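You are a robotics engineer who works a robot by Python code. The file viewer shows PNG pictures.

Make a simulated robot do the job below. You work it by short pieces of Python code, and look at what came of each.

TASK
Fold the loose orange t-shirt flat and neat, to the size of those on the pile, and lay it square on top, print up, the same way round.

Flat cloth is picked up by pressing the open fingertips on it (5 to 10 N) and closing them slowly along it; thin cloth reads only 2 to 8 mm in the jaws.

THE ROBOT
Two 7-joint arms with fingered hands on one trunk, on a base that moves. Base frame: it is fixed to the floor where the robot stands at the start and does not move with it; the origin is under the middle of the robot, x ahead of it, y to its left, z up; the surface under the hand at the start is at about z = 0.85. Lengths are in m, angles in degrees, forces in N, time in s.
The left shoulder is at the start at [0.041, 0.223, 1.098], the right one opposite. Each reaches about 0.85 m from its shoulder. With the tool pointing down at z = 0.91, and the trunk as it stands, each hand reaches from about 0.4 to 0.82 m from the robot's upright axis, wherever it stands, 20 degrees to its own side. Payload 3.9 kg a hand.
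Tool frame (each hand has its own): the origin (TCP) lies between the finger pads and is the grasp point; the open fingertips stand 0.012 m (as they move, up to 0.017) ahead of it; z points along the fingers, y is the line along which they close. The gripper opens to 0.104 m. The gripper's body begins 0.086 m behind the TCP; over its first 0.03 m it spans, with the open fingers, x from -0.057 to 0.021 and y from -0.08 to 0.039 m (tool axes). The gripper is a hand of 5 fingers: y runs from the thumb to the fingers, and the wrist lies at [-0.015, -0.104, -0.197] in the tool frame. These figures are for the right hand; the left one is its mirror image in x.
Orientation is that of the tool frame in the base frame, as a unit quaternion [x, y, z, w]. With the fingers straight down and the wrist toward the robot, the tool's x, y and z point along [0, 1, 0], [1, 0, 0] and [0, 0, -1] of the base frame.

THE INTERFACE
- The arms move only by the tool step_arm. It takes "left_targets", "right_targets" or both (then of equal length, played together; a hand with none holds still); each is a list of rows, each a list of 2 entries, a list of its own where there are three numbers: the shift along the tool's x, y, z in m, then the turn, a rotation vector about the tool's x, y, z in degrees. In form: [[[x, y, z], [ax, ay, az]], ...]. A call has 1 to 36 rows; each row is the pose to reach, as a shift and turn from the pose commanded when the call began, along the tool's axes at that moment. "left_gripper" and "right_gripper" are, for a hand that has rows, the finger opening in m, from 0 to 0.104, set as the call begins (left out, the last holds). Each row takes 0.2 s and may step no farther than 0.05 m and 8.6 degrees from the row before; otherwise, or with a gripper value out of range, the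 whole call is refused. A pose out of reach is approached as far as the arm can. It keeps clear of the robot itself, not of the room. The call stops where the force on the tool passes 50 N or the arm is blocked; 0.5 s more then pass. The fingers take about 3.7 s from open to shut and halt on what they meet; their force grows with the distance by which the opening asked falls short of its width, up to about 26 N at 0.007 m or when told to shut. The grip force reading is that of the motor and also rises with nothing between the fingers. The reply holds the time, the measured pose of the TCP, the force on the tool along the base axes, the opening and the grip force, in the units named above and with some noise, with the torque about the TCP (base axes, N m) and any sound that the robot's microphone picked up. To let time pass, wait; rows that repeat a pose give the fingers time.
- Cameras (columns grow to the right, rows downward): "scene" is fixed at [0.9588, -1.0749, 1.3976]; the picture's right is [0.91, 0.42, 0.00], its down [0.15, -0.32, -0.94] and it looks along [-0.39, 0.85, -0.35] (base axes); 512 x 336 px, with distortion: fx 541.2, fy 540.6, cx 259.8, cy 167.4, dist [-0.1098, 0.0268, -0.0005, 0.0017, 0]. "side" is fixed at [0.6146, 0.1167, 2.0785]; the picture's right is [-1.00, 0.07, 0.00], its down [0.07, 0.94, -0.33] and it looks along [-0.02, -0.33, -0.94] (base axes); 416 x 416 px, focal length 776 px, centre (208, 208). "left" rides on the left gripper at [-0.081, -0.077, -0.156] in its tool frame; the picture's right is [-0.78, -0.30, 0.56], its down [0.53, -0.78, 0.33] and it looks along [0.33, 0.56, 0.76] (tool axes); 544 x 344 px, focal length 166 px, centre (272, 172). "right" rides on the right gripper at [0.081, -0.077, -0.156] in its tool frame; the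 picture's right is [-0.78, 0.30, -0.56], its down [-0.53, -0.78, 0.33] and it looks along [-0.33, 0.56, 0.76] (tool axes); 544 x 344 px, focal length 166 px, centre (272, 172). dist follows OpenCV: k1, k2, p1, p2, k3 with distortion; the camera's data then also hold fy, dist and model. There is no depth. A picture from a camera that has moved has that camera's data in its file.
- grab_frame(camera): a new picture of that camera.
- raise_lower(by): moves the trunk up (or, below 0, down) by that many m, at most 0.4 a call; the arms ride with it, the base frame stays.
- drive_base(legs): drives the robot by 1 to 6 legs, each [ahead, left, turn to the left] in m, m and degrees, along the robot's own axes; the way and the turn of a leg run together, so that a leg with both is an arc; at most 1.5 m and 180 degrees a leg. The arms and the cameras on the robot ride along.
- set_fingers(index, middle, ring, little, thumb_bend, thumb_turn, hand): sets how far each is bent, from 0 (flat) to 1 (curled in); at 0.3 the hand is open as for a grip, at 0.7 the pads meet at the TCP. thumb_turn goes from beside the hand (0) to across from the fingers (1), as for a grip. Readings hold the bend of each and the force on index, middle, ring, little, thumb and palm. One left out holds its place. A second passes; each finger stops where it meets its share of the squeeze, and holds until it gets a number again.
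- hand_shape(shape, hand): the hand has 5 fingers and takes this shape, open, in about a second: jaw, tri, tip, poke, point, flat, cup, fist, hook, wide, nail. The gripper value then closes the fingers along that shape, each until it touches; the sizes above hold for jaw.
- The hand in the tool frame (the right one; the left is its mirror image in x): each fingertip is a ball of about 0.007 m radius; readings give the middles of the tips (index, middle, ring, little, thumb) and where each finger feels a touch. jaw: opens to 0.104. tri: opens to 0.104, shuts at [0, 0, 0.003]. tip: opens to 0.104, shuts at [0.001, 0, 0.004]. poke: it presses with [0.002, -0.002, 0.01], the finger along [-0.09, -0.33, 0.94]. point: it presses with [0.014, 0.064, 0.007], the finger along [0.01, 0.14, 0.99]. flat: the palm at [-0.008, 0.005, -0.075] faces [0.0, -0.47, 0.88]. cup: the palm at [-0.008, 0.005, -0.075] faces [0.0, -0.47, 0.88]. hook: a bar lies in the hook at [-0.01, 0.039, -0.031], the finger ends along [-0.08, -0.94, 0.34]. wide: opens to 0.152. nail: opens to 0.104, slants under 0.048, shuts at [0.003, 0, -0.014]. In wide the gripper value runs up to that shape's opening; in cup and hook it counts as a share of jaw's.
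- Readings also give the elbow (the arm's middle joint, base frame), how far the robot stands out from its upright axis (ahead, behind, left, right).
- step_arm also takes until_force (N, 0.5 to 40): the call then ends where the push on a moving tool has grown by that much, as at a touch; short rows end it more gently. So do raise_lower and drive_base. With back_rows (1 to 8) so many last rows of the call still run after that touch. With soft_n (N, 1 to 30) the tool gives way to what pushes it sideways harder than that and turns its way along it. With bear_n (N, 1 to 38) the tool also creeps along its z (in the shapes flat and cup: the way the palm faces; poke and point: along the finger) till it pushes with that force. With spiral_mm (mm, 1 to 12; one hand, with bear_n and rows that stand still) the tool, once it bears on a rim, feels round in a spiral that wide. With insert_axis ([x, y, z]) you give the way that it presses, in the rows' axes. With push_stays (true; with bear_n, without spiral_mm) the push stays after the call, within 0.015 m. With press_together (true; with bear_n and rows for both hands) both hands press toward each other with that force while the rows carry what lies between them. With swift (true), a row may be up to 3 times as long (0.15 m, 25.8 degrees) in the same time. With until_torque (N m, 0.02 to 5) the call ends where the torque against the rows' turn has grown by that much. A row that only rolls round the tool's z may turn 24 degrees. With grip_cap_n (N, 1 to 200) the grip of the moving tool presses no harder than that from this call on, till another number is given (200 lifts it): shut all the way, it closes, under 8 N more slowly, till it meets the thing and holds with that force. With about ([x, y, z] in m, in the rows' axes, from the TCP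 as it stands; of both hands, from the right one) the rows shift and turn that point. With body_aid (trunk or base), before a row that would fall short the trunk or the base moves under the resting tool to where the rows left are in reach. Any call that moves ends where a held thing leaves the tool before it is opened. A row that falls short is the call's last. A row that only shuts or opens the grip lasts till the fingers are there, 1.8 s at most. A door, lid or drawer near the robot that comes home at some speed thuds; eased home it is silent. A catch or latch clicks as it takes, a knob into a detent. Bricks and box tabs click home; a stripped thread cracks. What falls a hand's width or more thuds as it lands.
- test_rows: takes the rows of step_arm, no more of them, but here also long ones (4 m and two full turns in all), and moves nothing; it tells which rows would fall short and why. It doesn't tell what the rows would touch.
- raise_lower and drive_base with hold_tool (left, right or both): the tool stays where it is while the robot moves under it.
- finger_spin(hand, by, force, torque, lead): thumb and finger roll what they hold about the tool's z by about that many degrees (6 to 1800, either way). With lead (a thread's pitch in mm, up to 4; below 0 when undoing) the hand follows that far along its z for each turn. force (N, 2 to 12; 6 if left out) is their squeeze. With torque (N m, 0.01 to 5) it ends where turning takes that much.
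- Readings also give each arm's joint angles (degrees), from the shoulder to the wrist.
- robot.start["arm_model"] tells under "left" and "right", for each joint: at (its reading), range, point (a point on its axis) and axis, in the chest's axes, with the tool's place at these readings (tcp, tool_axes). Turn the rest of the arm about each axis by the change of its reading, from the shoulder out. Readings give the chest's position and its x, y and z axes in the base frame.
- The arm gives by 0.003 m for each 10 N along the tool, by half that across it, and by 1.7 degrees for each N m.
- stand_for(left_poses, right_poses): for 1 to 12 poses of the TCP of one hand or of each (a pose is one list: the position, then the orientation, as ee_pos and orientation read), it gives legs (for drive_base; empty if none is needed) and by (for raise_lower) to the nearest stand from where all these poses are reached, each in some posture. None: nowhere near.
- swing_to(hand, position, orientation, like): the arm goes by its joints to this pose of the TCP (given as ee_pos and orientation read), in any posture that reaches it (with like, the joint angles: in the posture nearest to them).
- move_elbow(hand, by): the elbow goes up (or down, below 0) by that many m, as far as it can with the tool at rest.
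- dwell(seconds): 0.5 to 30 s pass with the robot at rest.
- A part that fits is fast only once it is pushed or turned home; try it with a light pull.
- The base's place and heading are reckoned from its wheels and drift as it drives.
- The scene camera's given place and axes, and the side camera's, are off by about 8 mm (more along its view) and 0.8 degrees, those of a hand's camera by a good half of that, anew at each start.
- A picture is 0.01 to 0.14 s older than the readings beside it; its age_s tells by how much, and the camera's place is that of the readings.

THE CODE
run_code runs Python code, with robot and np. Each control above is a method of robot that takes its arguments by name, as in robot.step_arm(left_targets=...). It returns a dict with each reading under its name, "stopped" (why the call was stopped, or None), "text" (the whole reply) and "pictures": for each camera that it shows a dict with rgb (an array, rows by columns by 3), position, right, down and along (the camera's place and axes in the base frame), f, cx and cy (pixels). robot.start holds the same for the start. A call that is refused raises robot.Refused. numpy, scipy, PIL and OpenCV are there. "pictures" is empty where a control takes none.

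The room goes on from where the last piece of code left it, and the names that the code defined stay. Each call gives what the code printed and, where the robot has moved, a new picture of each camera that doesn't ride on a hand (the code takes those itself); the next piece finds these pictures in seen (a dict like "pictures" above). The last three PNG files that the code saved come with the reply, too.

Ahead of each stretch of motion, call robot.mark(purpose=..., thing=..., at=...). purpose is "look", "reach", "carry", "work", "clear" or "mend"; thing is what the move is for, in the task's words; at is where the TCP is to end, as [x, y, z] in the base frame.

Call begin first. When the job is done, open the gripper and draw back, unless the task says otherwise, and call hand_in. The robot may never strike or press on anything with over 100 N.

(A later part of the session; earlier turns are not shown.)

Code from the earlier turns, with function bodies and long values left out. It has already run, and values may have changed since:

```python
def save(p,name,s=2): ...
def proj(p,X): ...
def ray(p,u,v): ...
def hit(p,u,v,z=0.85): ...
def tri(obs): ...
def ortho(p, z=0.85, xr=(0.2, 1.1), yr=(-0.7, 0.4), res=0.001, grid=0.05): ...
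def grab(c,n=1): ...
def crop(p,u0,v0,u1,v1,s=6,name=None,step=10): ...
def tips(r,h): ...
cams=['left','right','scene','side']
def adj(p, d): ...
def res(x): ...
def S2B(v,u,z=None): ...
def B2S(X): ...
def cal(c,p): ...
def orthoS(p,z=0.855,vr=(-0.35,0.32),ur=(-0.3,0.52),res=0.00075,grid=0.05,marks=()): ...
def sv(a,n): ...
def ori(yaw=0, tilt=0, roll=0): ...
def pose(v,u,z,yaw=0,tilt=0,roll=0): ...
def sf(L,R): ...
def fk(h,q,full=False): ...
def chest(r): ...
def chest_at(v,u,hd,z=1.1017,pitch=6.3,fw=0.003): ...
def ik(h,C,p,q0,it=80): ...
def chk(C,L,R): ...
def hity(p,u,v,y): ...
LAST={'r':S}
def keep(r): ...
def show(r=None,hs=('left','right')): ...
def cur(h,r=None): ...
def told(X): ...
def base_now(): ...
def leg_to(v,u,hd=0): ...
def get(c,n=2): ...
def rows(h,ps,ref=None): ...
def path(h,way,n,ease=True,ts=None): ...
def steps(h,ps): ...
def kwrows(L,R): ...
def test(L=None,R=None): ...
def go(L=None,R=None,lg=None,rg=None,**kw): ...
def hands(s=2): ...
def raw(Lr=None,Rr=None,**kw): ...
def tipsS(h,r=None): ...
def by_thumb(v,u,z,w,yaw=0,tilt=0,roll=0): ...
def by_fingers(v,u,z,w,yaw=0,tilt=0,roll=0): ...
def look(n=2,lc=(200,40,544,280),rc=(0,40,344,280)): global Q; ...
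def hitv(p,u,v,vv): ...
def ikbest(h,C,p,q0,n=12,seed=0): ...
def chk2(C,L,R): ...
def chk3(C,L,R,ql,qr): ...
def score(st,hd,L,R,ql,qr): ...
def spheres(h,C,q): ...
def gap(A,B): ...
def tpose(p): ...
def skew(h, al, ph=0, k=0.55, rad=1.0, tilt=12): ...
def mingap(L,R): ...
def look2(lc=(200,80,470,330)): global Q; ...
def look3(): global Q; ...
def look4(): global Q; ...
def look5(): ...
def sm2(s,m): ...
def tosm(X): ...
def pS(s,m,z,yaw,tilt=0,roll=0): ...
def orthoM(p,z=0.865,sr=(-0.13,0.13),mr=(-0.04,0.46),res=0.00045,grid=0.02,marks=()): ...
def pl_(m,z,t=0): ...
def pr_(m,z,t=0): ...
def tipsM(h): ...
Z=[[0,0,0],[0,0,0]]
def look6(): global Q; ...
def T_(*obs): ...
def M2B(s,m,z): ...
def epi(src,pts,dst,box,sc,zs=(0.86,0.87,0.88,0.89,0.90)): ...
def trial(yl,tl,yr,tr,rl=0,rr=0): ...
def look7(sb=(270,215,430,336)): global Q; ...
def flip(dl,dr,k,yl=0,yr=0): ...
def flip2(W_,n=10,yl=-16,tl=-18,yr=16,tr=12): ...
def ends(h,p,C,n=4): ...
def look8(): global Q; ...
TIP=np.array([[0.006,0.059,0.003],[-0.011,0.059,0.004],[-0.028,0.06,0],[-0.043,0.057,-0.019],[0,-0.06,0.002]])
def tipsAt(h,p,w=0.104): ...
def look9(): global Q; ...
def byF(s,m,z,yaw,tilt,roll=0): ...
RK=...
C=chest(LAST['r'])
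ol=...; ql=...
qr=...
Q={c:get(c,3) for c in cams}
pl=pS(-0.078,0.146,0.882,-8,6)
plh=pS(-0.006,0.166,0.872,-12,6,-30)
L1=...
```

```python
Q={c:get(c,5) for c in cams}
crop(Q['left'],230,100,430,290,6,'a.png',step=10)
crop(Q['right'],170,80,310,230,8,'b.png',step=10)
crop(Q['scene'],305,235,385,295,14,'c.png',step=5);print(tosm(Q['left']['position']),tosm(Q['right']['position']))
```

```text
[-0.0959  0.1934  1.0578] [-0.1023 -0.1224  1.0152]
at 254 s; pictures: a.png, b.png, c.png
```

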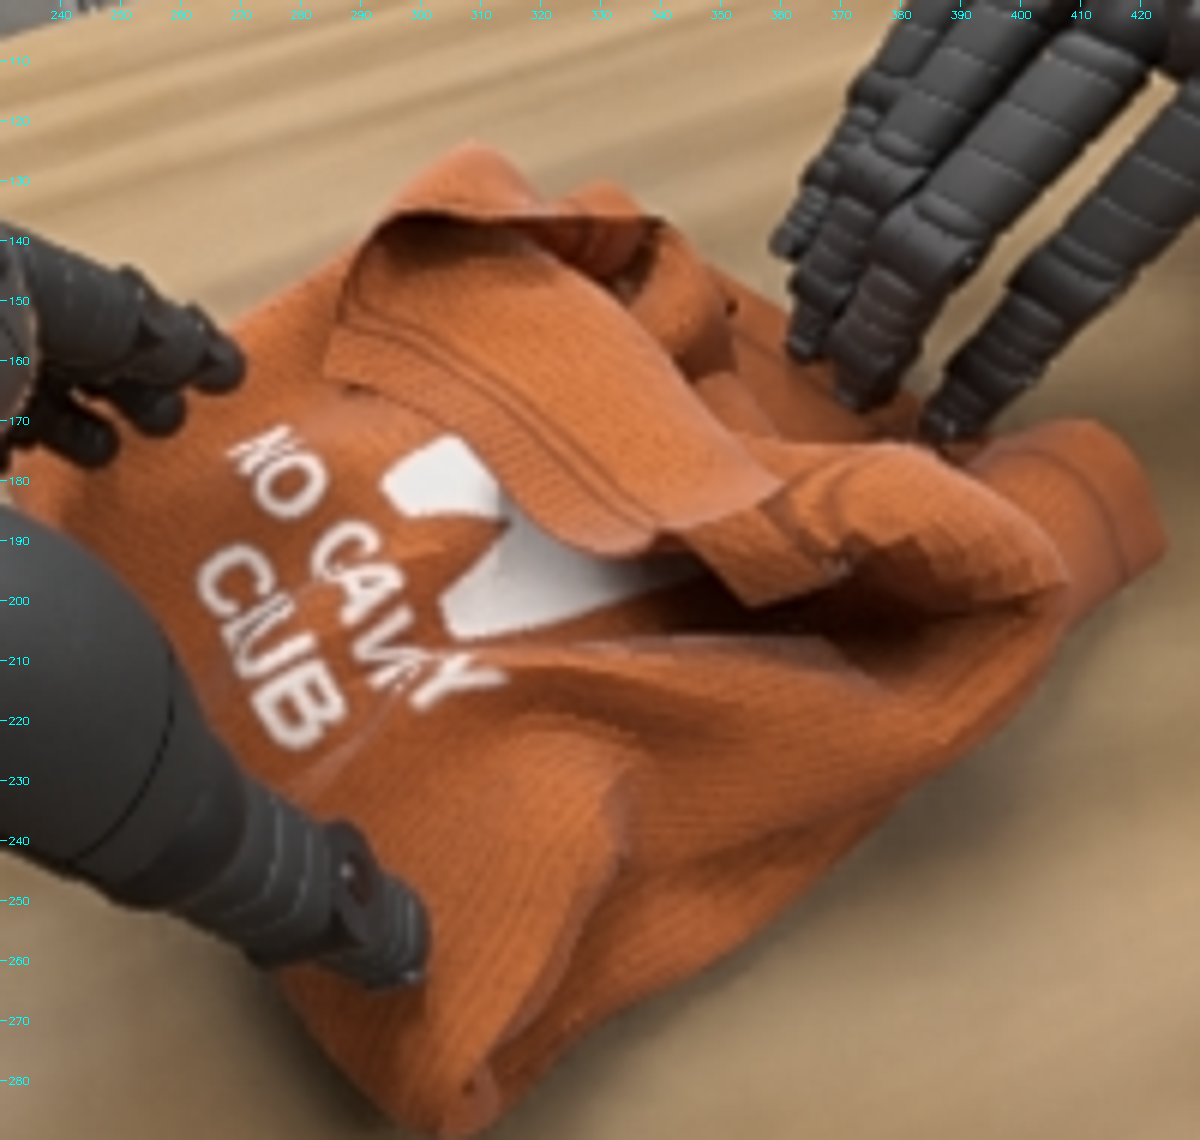

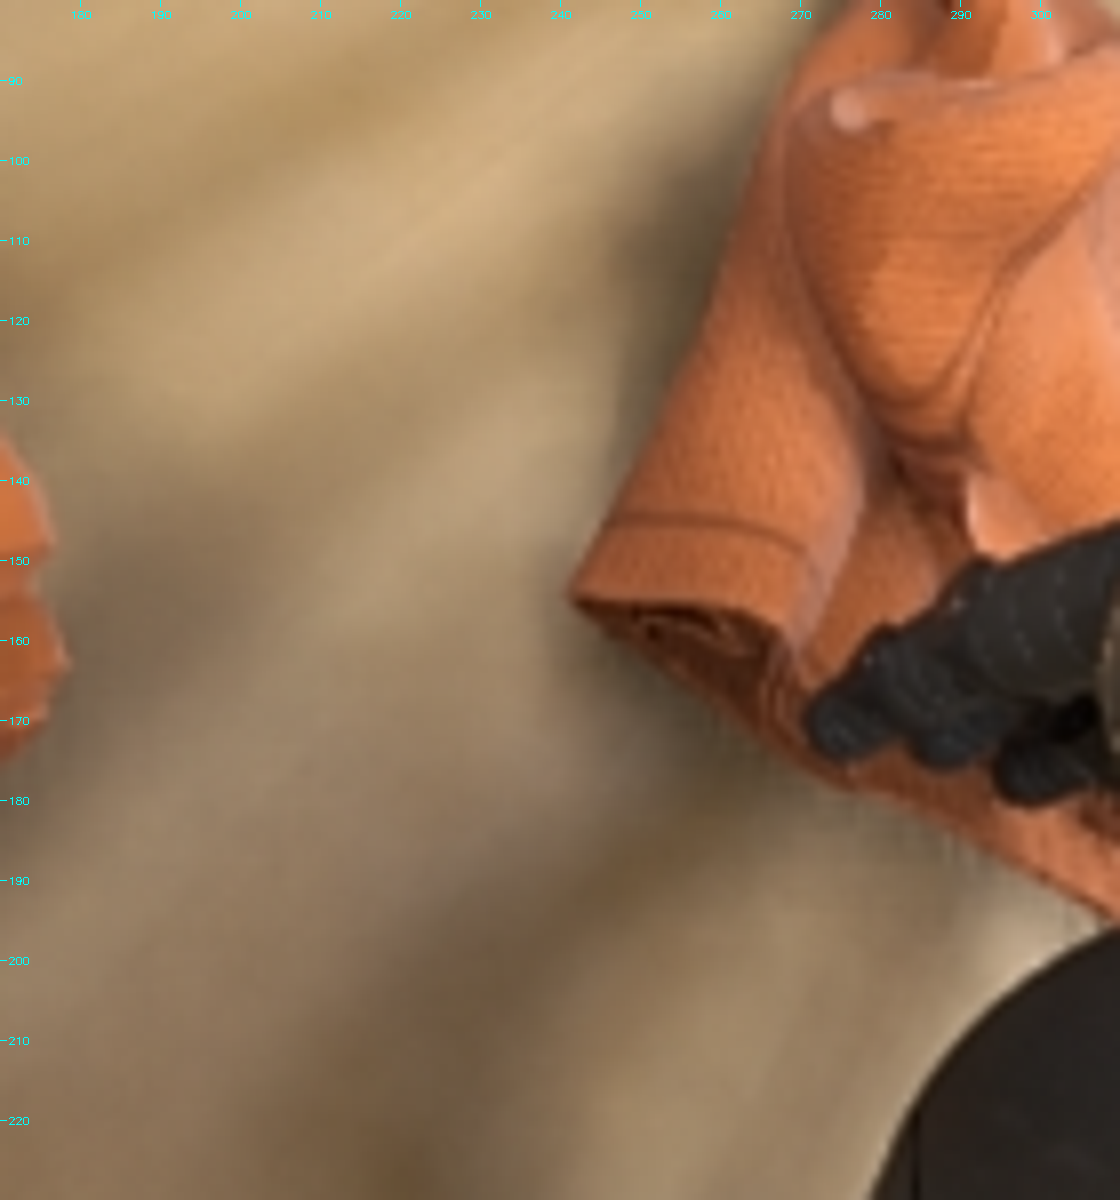

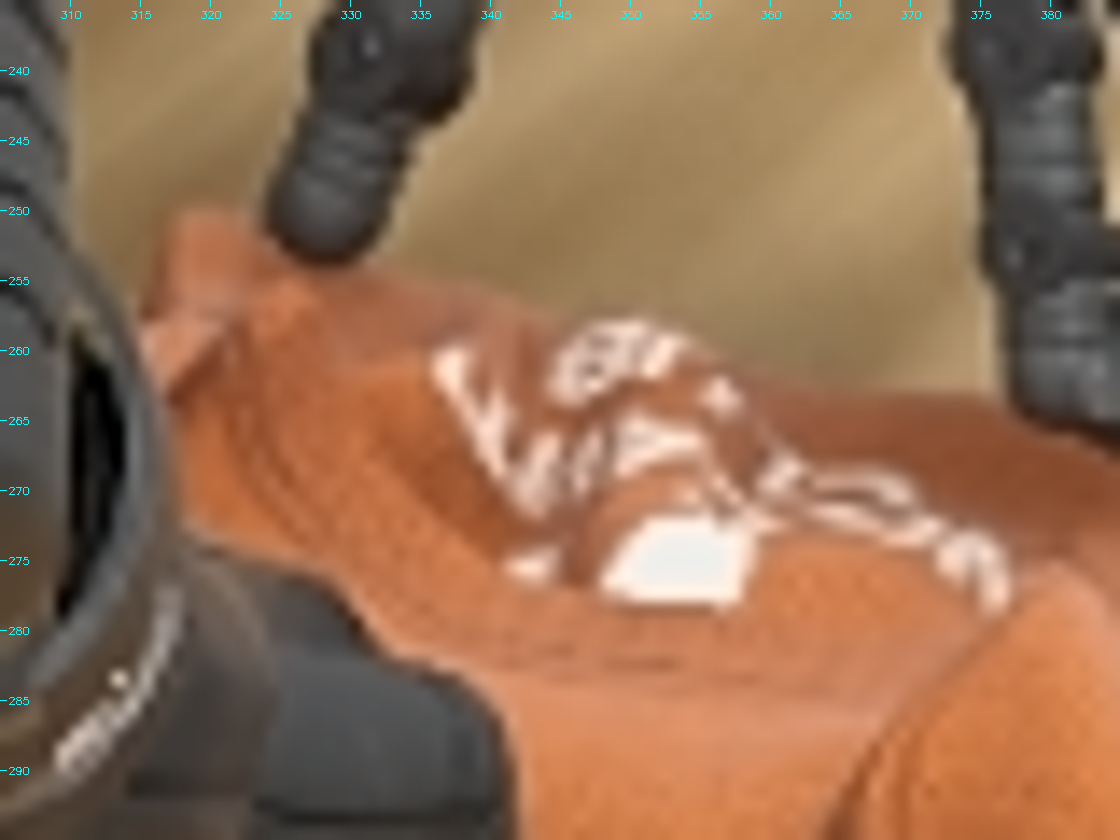

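```python
r=go(L=path('left',[pS(-0.007,0.167,0.876,-12,6,-30)],4))
r=raw([Z]*6,None,bear_n=6,push_stays=True);print(tipsM('left'))
RA=[(-0.016,0.003,0.885,90,-4),(-0.03,0.008,0.93,90,-10),(-0.045,0.06,0.95,90,-14),(-0.05,0.115,0.94,90,-16),(-0.05,0.124,0.915,90,-16),(-0.05,0.122,0.899,90,-16)]
R1=path('right',[byF(*k) for k in RA],14)
print(steps('right',R1),mingap(None,R1),robot.test_rows(**kwrows(None,R1))['text'][:30])
look9()
```

```text
t 255.3 stopped None
left vuz [0.0077 0.2085 0.877 ] y [ 0.99 -0.06  0.11] z [ 0.06 -0.51 -0.86] F [0.2, 0.1, 0.7] open 0.0952 grip 0.1 ff [0.0, 0.1, 0.1, 0.0, 0.0, 0.0] q [79.8, 49.3, -83.6, 116.7, 43.2, -48.4, 85.9]
right vuz [ 0.0231 -0.0108  0.8642] y [-0.14  0.99 -0.02] z [ 0.   -0.02 -1.  ] F [-0.3, 2.2, 7.7] open 0.1004 grip 0.0 ff [0.1, 0.0, 0.0, 0.0, 0.0, 0.1] q [100.8, 38.5, -104.3, 76.8, 130.8, -65.0, -72.2]
left joints allow a turn about the tool's z of: [30.0, -120.0]
t 257.3 stopped None
left vuz [0.008  0.206  0.8726] y [ 0.99 -0.06  0.11] z [ 0.06 -0.5  -0.86] F [-0.8, 1.3, 4.5] open 0.0904 grip 0.1 ff [0.0, 0.1, 0.0, 0.0, 0.0, 0.1] q [79.2, 48.7, -83.7, 116.2, 42.5, -48.4, 86.2]
right vuz [ 0.0228 -0.0106  0.8644] y [-0.14  0.99 -0.02] z [ 0.01 -0.02 -1.  ] F [0.3, 1.9, 8.0] open 0.1008 grip 0.1 ff [0.0, 0.0, 0.0, 0.1, 0.0, 0.0] q [100.8, 38.4, -104.4, 76.8, 130.7, -64.9, -72.1]
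[[ 0.0458  0.1454  0.8776]
 [ 0.049   0.1604  0.87  ]
 [ 0.0543  0.1747  0.8649]
 [ 0.0565  0.1979  0.8721]
 [-0.0607  0.1728  0.8661]]
(np.float64(0.024), np.float64(2.2)) [0.144, 0.147, 0.148, 0.149, 0.15, 0.145, 0.123, 0.099, 0.078, 0.058, 0.049, 0.048, 0.045, 0.041] every row is in reach
right fi
at 258 s; pictures: scene, side, a.png, b.png, c.png
```

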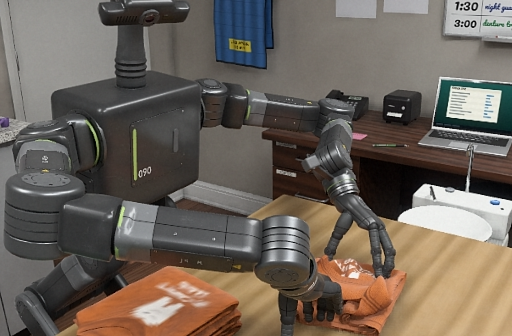

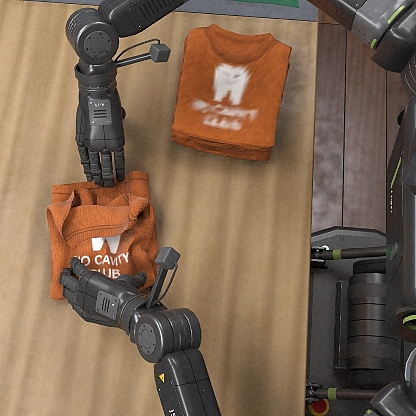

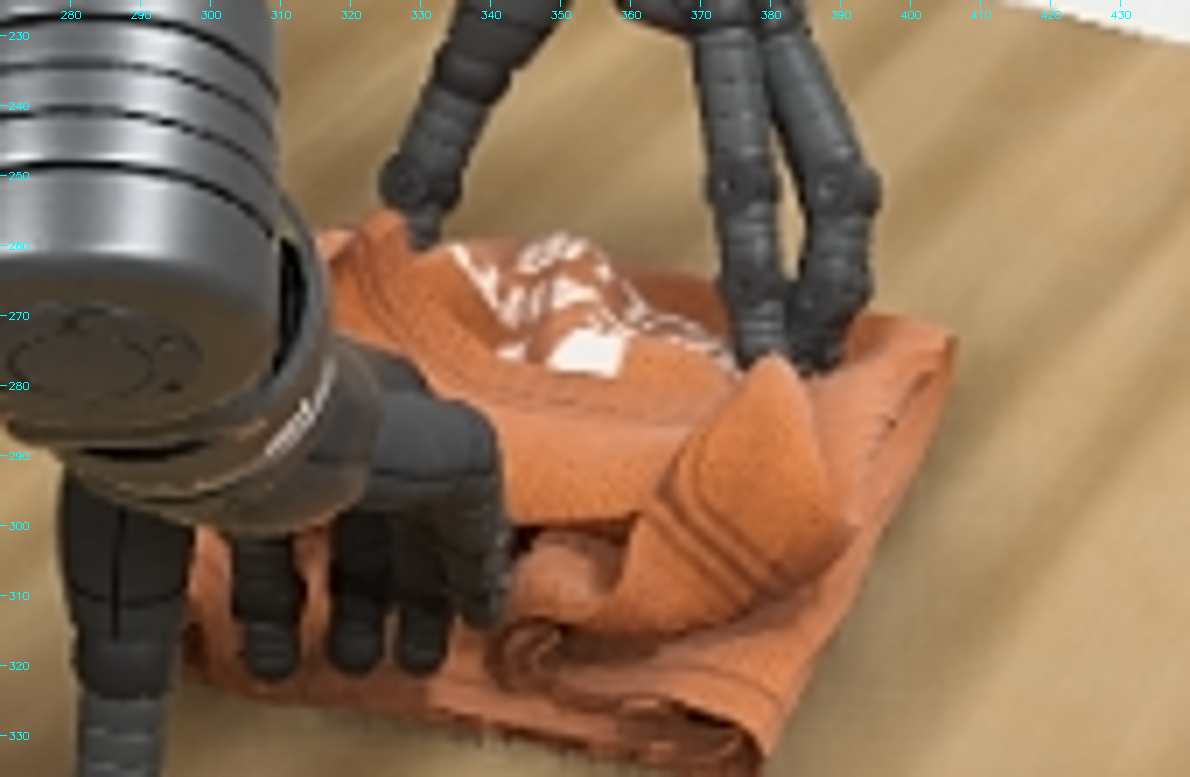

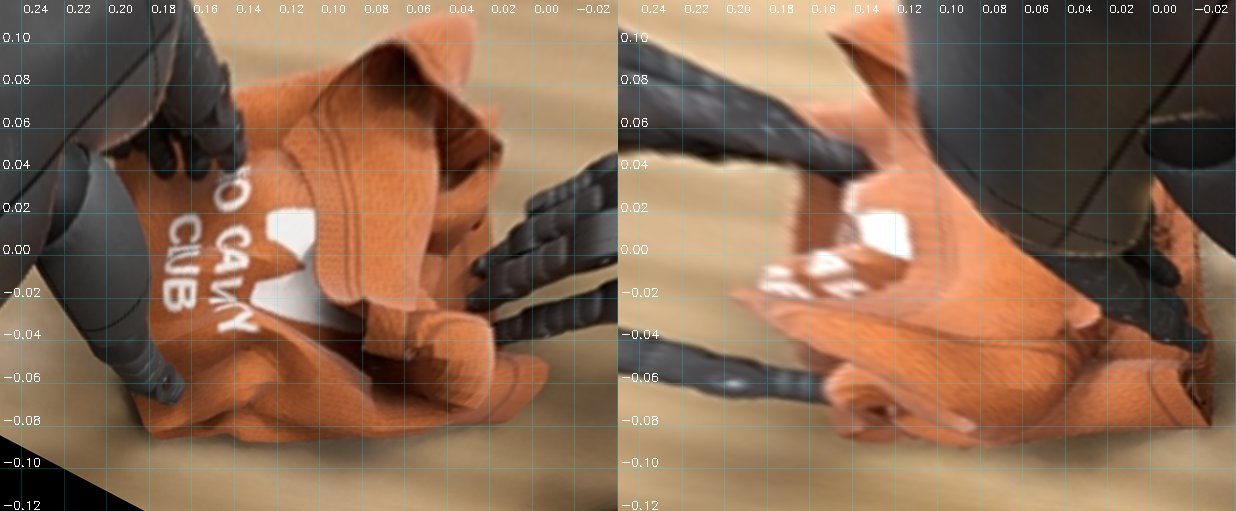

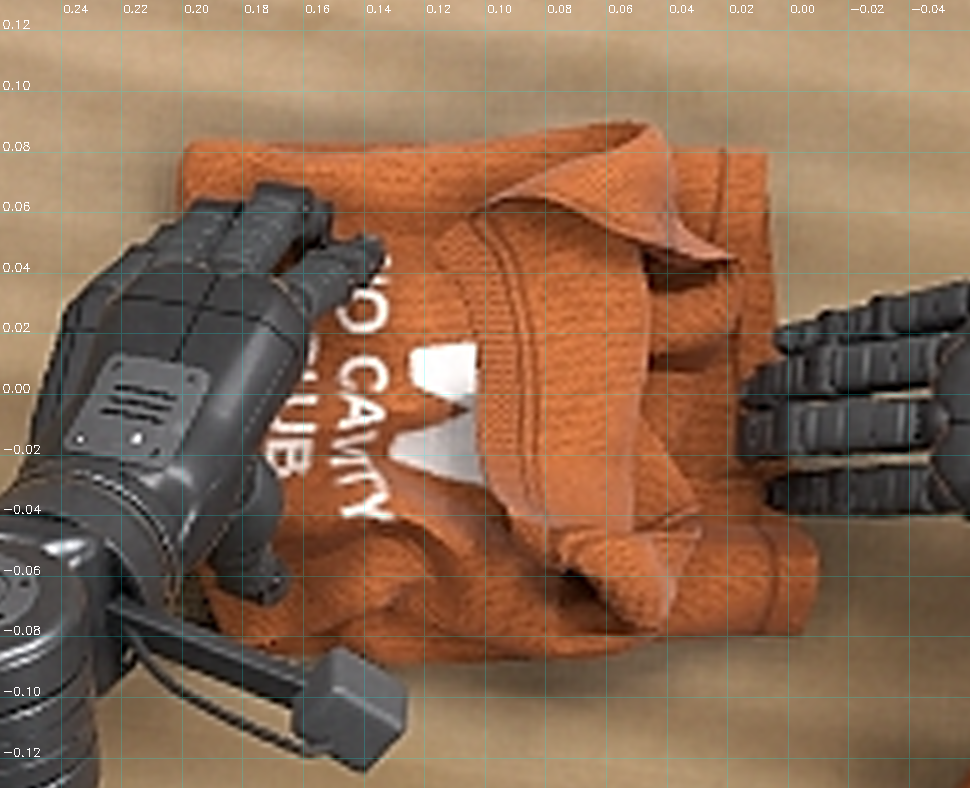

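```python
robot.mark(purpose='reach',thing='curled collar of the orange t-shirt',at=[float(x) for x in R1[-1][0]])
r=go(R=R1);print(tipsM('right'))
RB=[(-0.05,0.085,0.897,90,-16),(-0.051,0.05,0.892,90,-16),(-0.052,0.018,0.887,90,-15)]
R2=path('right',[byF(*k) for k in RB],10)
robot.mark(purpose='work',thing='curled collar of the orange t-shirt',at=[float(x) for x in R2[-1][0]])
r=go(R=R2);print(tipsM('right'))
def look10():
    global Q
    Q={c:get(c,3) for c in cams}
    crop(Q['scene'],250,225,420,336,7,'a.png',step=10)
    sv(np.hstack([crop(Q['left'],230,90,450,290,3,step=0),crop(Q['right'],190,70,390,270,3,step=0)]),'b.png')
    sv(orthoM(Q['side'],z=0.872,mr=(-0.08,0.24),res=0.00033),'c.png')
look10()
```

```text
t 261.8 stopped None
left vuz [0.0086 0.2053 0.8724] y [ 0.99 -0.06  0.11] z [ 0.06 -0.5  -0.86] F [-0.6, 0.6, 5.5] open 0.0908 grip 0.0 ff [0.1, 0.0, 0.0, 0.0, 0.0, 0.0] q [79.3, 48.7, -83.6, 116.3, 42.4, -48.5, 86.3]
right vuz [-0.0317  0.1008  0.912 ] y [-0.14  0.95 -0.29] z [ 0.04 -0.29 -0.96] F [-0.3, 1.1, 0.0] open 0.1016 grip 0.0 ff [0.0, 0.1, 0.0, 0.1, 0.0, 0.1] q [114.4, 22.4, -110.0, 89.0, 121.0, -62.5, -41.7]
right joints allow a turn about the tool's z of: [160.0, -130.0]
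[[-0.0684  0.1214  0.8922]
 [-0.0514  0.1211  0.8907]
 [-0.0353  0.1227  0.8939]
 [-0.0187  0.1245  0.9125]
 [-0.0617  0.007   0.9282]]
t 264.6 stopped None
left vuz [0.0083 0.2051 0.8721] y [ 0.99 -0.06  0.11] z [ 0.06 -0.5  -0.86] F [-0.2, 1.5, 6.6] open 0.0904 grip 0.1 ff [0.1, 0.1, 0.0, 0.0, 0.0, 0.1] q [78.9, 48.6, -83.7, 116.1, 42.2, -48.1, 86.3]
right vuz [-0.0179 -0.002   0.907 ] y [-0.14  0.95 -0.27] z [ 0.04 -0.26 -0.96] F [-0.5, 1.2, 0.0] open 0.1016 grip 0.0 ff [0.0, 0.1, 0.1, 0.0, 0.0, 0.0] q [113.3, 36.8, -110.8, 91.1, 121.0, -65.8, -53.1]
right joints allow a turn about the tool's z of: [210.0, -130.0]
[[-0.0691  0.0182  0.8886]
 [-0.0521  0.0178  0.8872]
 [-0.036   0.0192  0.8906]
 [-0.0195  0.0204  0.9093]
 [-0.0634 -0.0971  0.9217]]
at 268 s; pictures: scene, side, a.png, b.png, c.png
```

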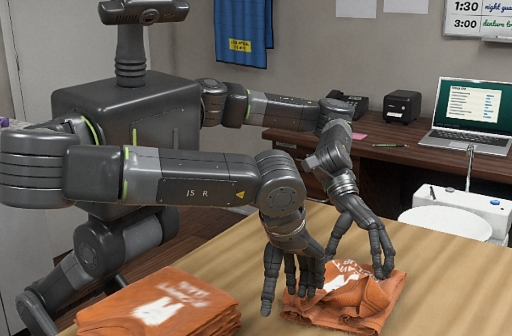

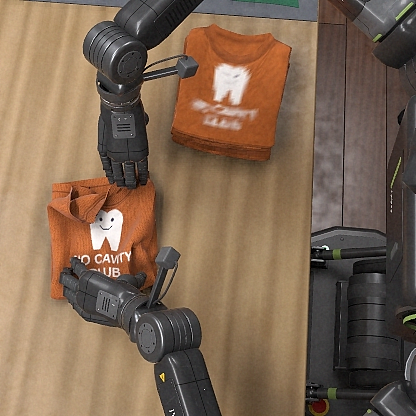

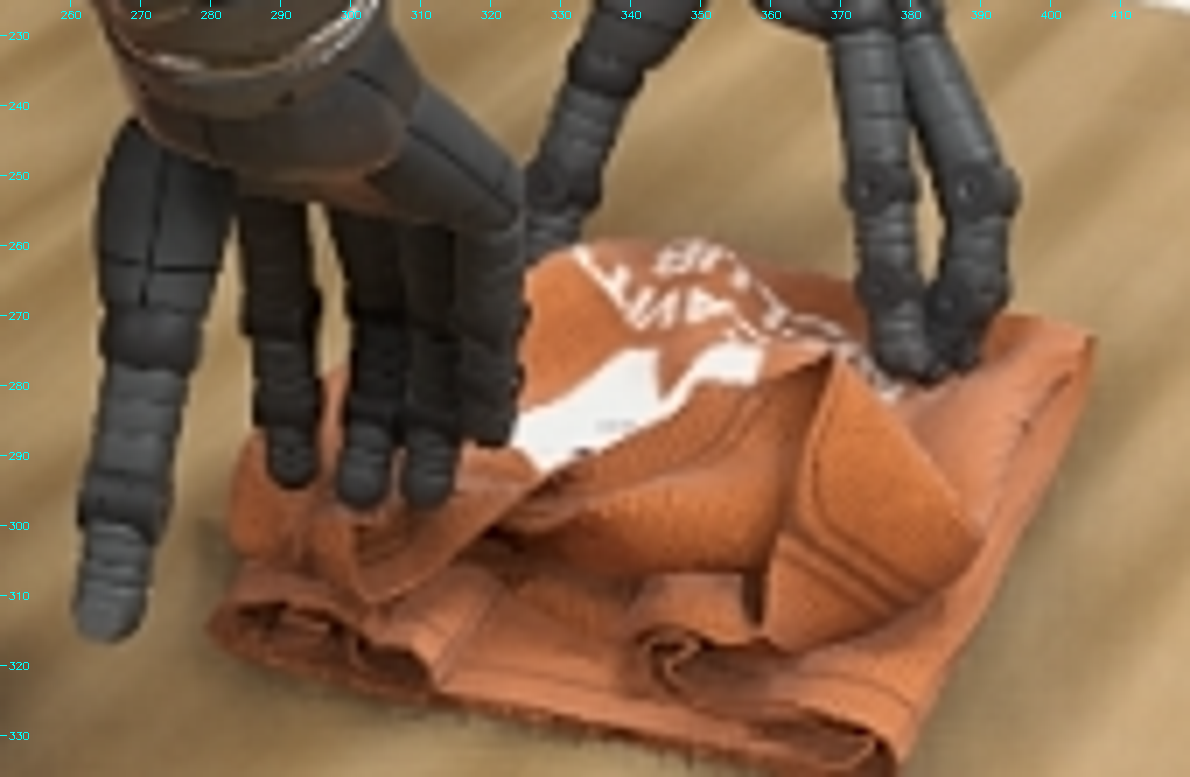

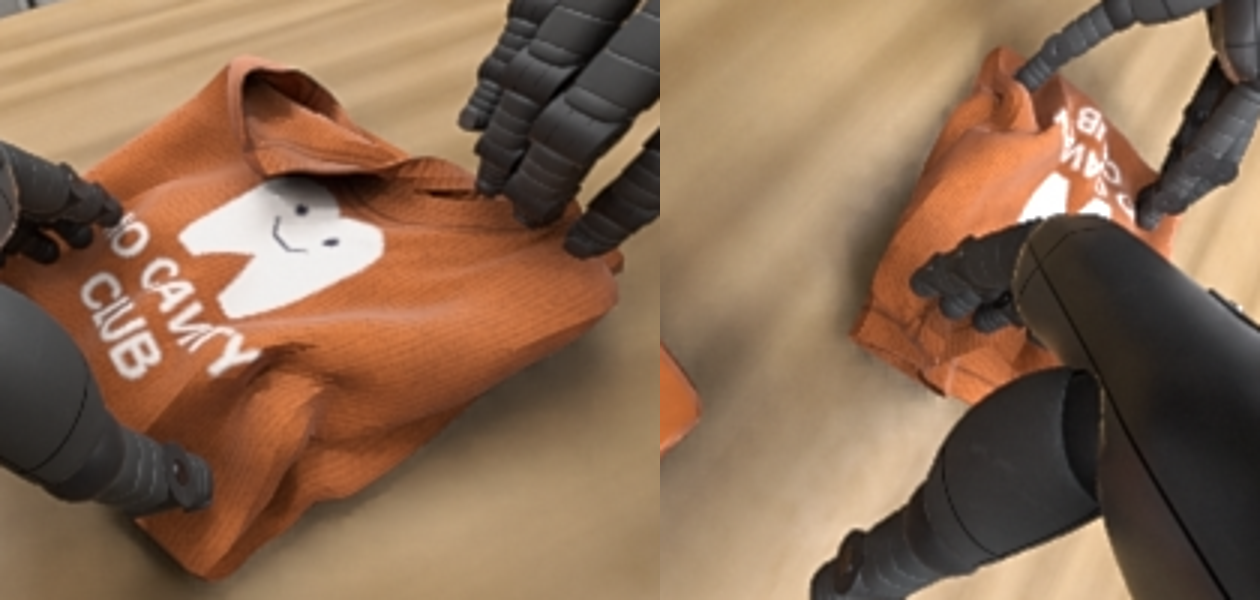

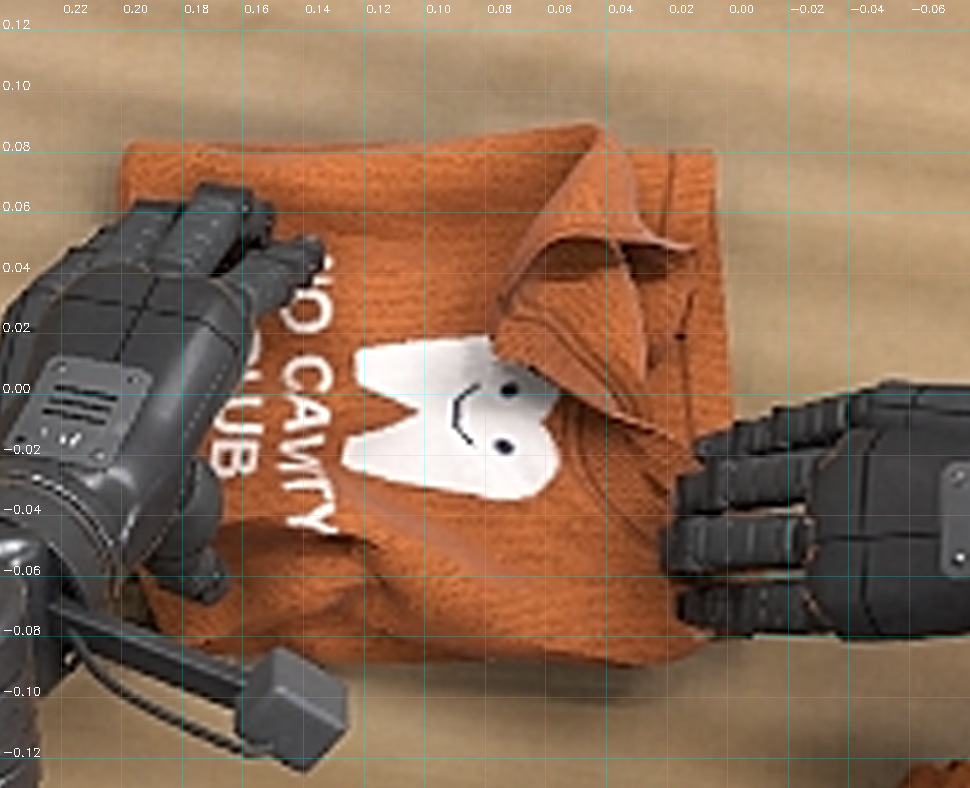

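```python
T_(('left',316.5,146),('scene',360,274.5));T_(('left',311,113),('scene',369,276));
RA=[(-0.053,0.006,0.879,90,-14),(-0.053,0.004,0.893,90,-14),(-0.045,0.03,0.925,92,-14),(-0.02,0.085,0.935,98,-12),(0.008,0.116,0.92,102,-10),(0.014,0.115,0.897,103,-10)]
R1=path('right',[byF(*k) for k in RA],14,ts=[0,0.14,0.26,0.45,0.68,0.86,1])
print(steps('right',R1),mingap(None,R1),robot.test_rows(**kwrows(None,R1))['text'][:30]);print(tipsAt('right',R1[-1]))
RB=[(0.032,0.078,0.894,104,-14),(0.048,0.042,0.889,102,-16),(0.055,0.018,0.884,98,-15),(0.056,0.004,0.879,96,-14)]
print(robot.test_rows(**kwrows(None,R1+[byF(*k) for k in RB]))['text'][:30])
```

```text
[0.019  0.0903 0.9009] [[-4.3, -2.8], [-3.3, 1.2]]
[0.0462 0.0712 0.9184] [[1.0, 0.7], [0.8, -0.4]]
(np.float64(0.026), np.float64(2.4)) [0.134, 0.139, 0.141, 0.144, 0.143, 0.133, 0.118, 0.098, 0.079, 0.06, 0.044, 0.038, 0.034, 0.031] every row is in reach
right fi
[[-0.0026  0.1113  0.898 ]
 [ 0.014   0.115   0.897 ]
 [ 0.0302  0.1205  0.9008]
 [ 0.0447  0.1242  0.92  ]
 [ 0.0296 -0.0013  0.9196]]
every row is in reach
right fi
at 270 s; pictures: scene, side
```

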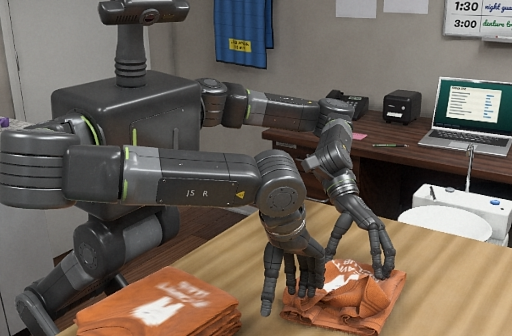

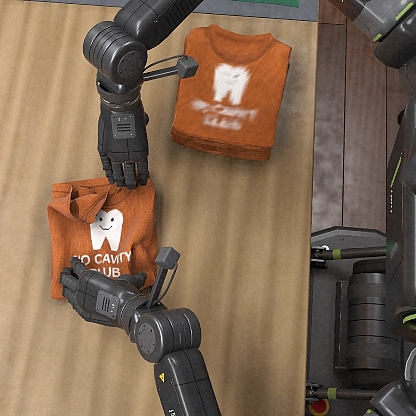

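```python
robot.mark(purpose='work',thing='curled collar of the orange t-shirt',at=[float(x) for x in byF(*RB[-1])[0]])
r=go(R=R1);print(tipsM('right'))
R2=path('right',[byF(*k) for k in RB],12)
r=go(R=R2);print(tipsM('right'))
look10()
```

```text
t 274.1 stopped None
left vuz [0.0083 0.2051 0.8723] y [ 0.99 -0.06  0.11] z [ 0.06 -0.5  -0.86] F [-0.4, 0.7, 6.3] open 0.0908 grip 0.0 ff [0.0, 0.0, 0.1, 0.0, 0.0, 0.0] q [79.1, 48.6, -83.6, 116.4, 42.2, -48.4, 86.4]
right vuz [0.0469 0.1038 0.9107] y [-0.36  0.92 -0.17] z [ 0.06 -0.16 -0.99] F [-0.3, 0.9, -0.2] open 0.1016 grip 0.0 ff [0.1, 0.0, 0.0, 0.0, 0.0, 0.0] q [105.1, 14.9, -102.9, 60.1, 128.8, -75.7, -72.2]
right joints allow a turn about the tool's z of: [170.0, -40.0]
[[-0.0026  0.1123  0.8981]
 [ 0.014   0.1159  0.8966]
 [ 0.0294  0.1205  0.9   ]
 [ 0.0457  0.1236  0.9187]
 [ 0.0295 -0.0015  0.9194]]
t 277.1 stopped None
left vuz [0.0084 0.2049 0.8723] y [ 0.99 -0.06  0.11] z [ 0.06 -0.5  -0.86] F [-0.1, 0.5, 6.2] open 0.0908 grip 0.0 ff [0.0, 0.0, 0.0, 0.1, 0.0, 0.1] q [79.2, 48.7, -83.6, 116.4, 42.3, -48.4, 86.3]
right vuz [ 9.760e-02 -4.000e-04  8.973e-01] y [-0.24  0.94 -0.25] z [ 0.06 -0.24 -0.97] F [-0.4, 1.2, -0.2] open 0.1016 grip 0.0 ff [0.0, 0.0, 0.0, 0.0, 0.0, 0.0] q [103.6, 19.0, -104.9, 48.7, 126.0, -80.6, -79.2]
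right joints allow a turn about the tool's z of: [220.0, -20.0]
[[ 0.0393  0.0026  0.8801]
 [ 0.0562  0.004   0.8786]
 [ 0.0721  0.0071  0.882 ]
 [ 0.0884  0.0097  0.9006]
 [ 0.0575 -0.1121  0.9108]]
at 280 s; pictures: scene, side, a.png, b.png, c.png
```

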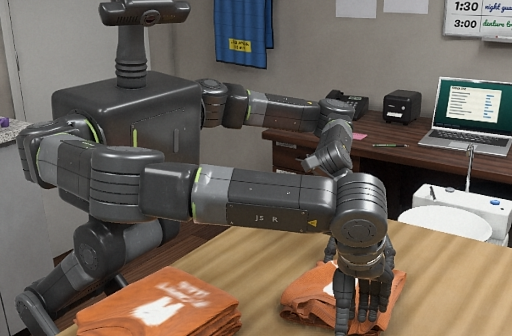

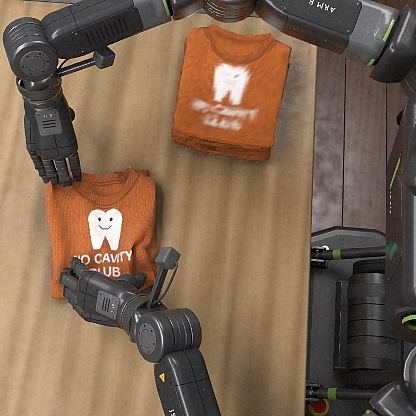

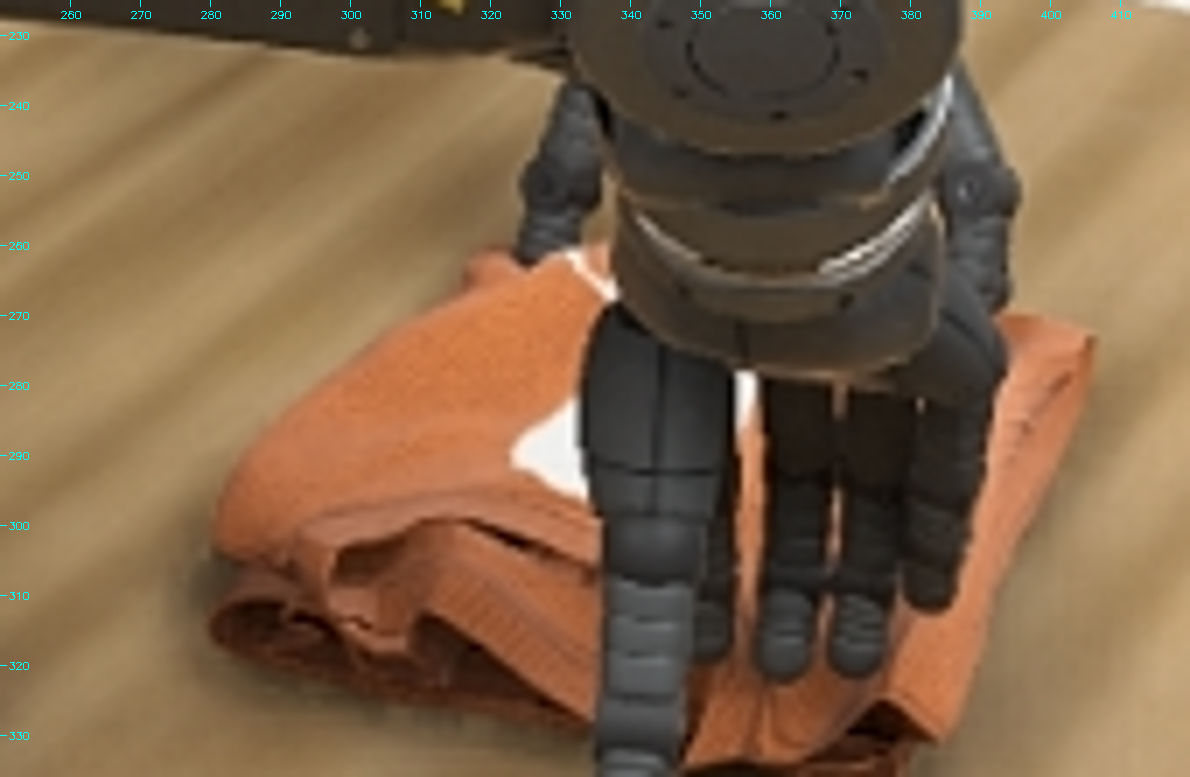

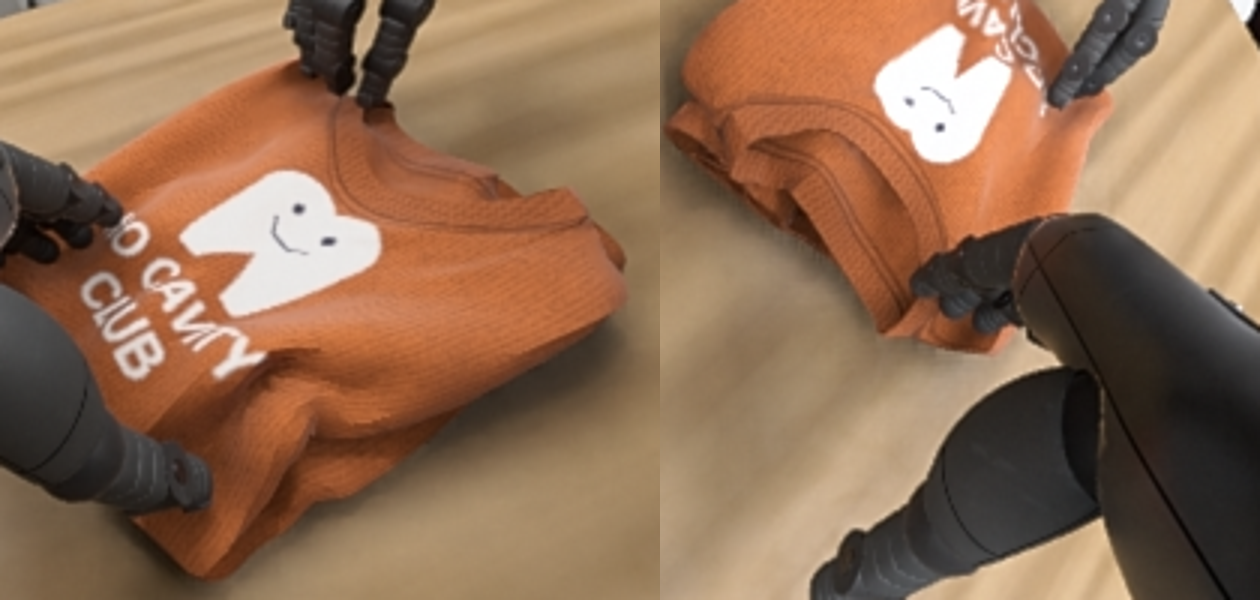

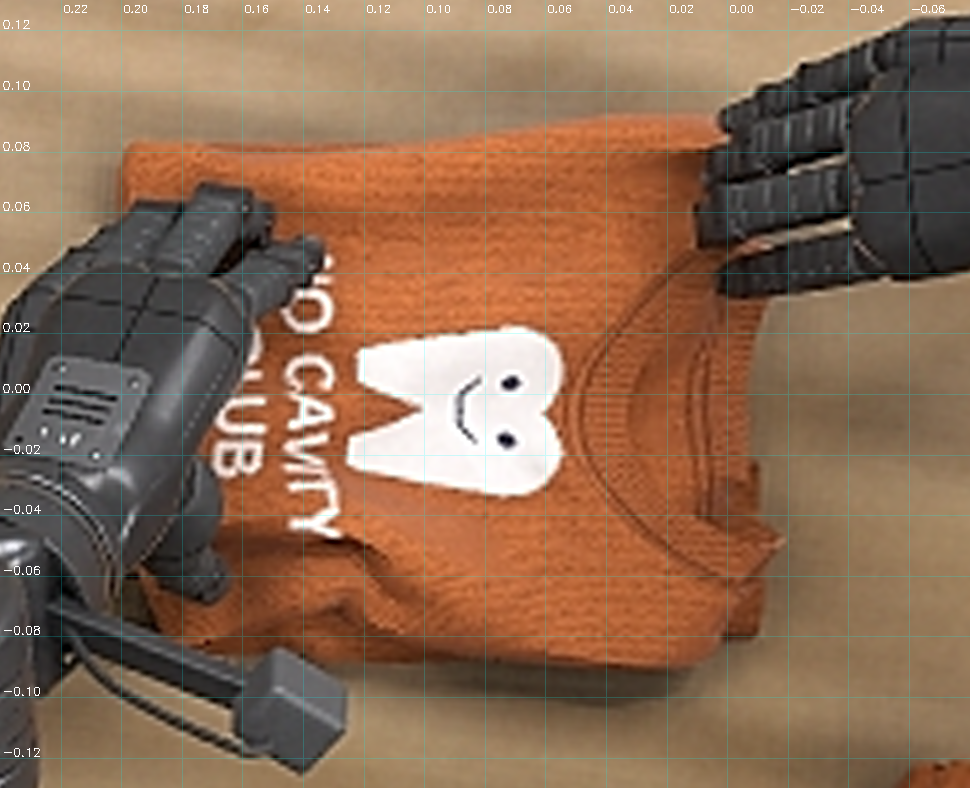

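```python
L1=path('left',[pS(-0.007,0.168,0.90,-12,6,-30),pS(-0.01,0.2,0.935,-25,4,-22),pS(-0.02,0.235,0.95,-45,2,-12)],9)
R1=path('right',[byF(0.056,0.003,0.905,96,-12),byF(0.03,0.0,0.935,93,-8),byF(0.0,0.0,0.945,90,-5)],9)
print(steps('left',L1),min(mingap(L1,R1)))
robot.mark(purpose='clear',thing='folded orange t-shirt',at=[float(x) for x in R1[-1][0]])
r=go(L1,R1)
Q={c:get(c,4) for c in cams}
crop(Q['scene'],265,235,420,336,8,'a.png',step=10)
sv(np.hstack([crop(Q['left'],250,90,430,270,4,step=0),crop(Q['right'],190,60,340,240,4,step=0)]),'b.png')
sv(orthoM(Q['side'],z=0.875,mr=(-0.06,0.24),res=0.0003),'c.png')
```

```text
(np.float64(0.017), np.float64(7.8)) 0.136
t 283.1 stopped None
left vuz [-0.0147  0.2741  0.9464] y [ 0.8  -0.6   0.03] z [-0.1  -0.18 -0.98] F [0.3, 0.0, -0.4] open 0.0948 grip 0.0 ff [0.0, 0.0, 0.0, 0.0, 0.1, 0.0] q [96.6, 55.2, -83.9, 110.0, 89.5, -55.7, 22.8]
right vuz [ 0.0362 -0.0147  0.9544] y [-0.15  0.99 -0.08] z [ 0.01 -0.08 -1.  ] F [0.0, 0.5, -0.5] open 0.1016 grip 0.1 ff [0.0, 0.0, 0.0, 0.1, 0.0, 0.0] q [110.6, 35.7, -103.5, 73.0, 132.0, -74.6, -67.4]
left joints allow a turn about the tool's z of: [170.0, -180.0]
right joints allow a turn about the tool's z of: [240.0, -90.0]
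at 283 s; pictures: scene, side, a.png, b.png, c.png
```

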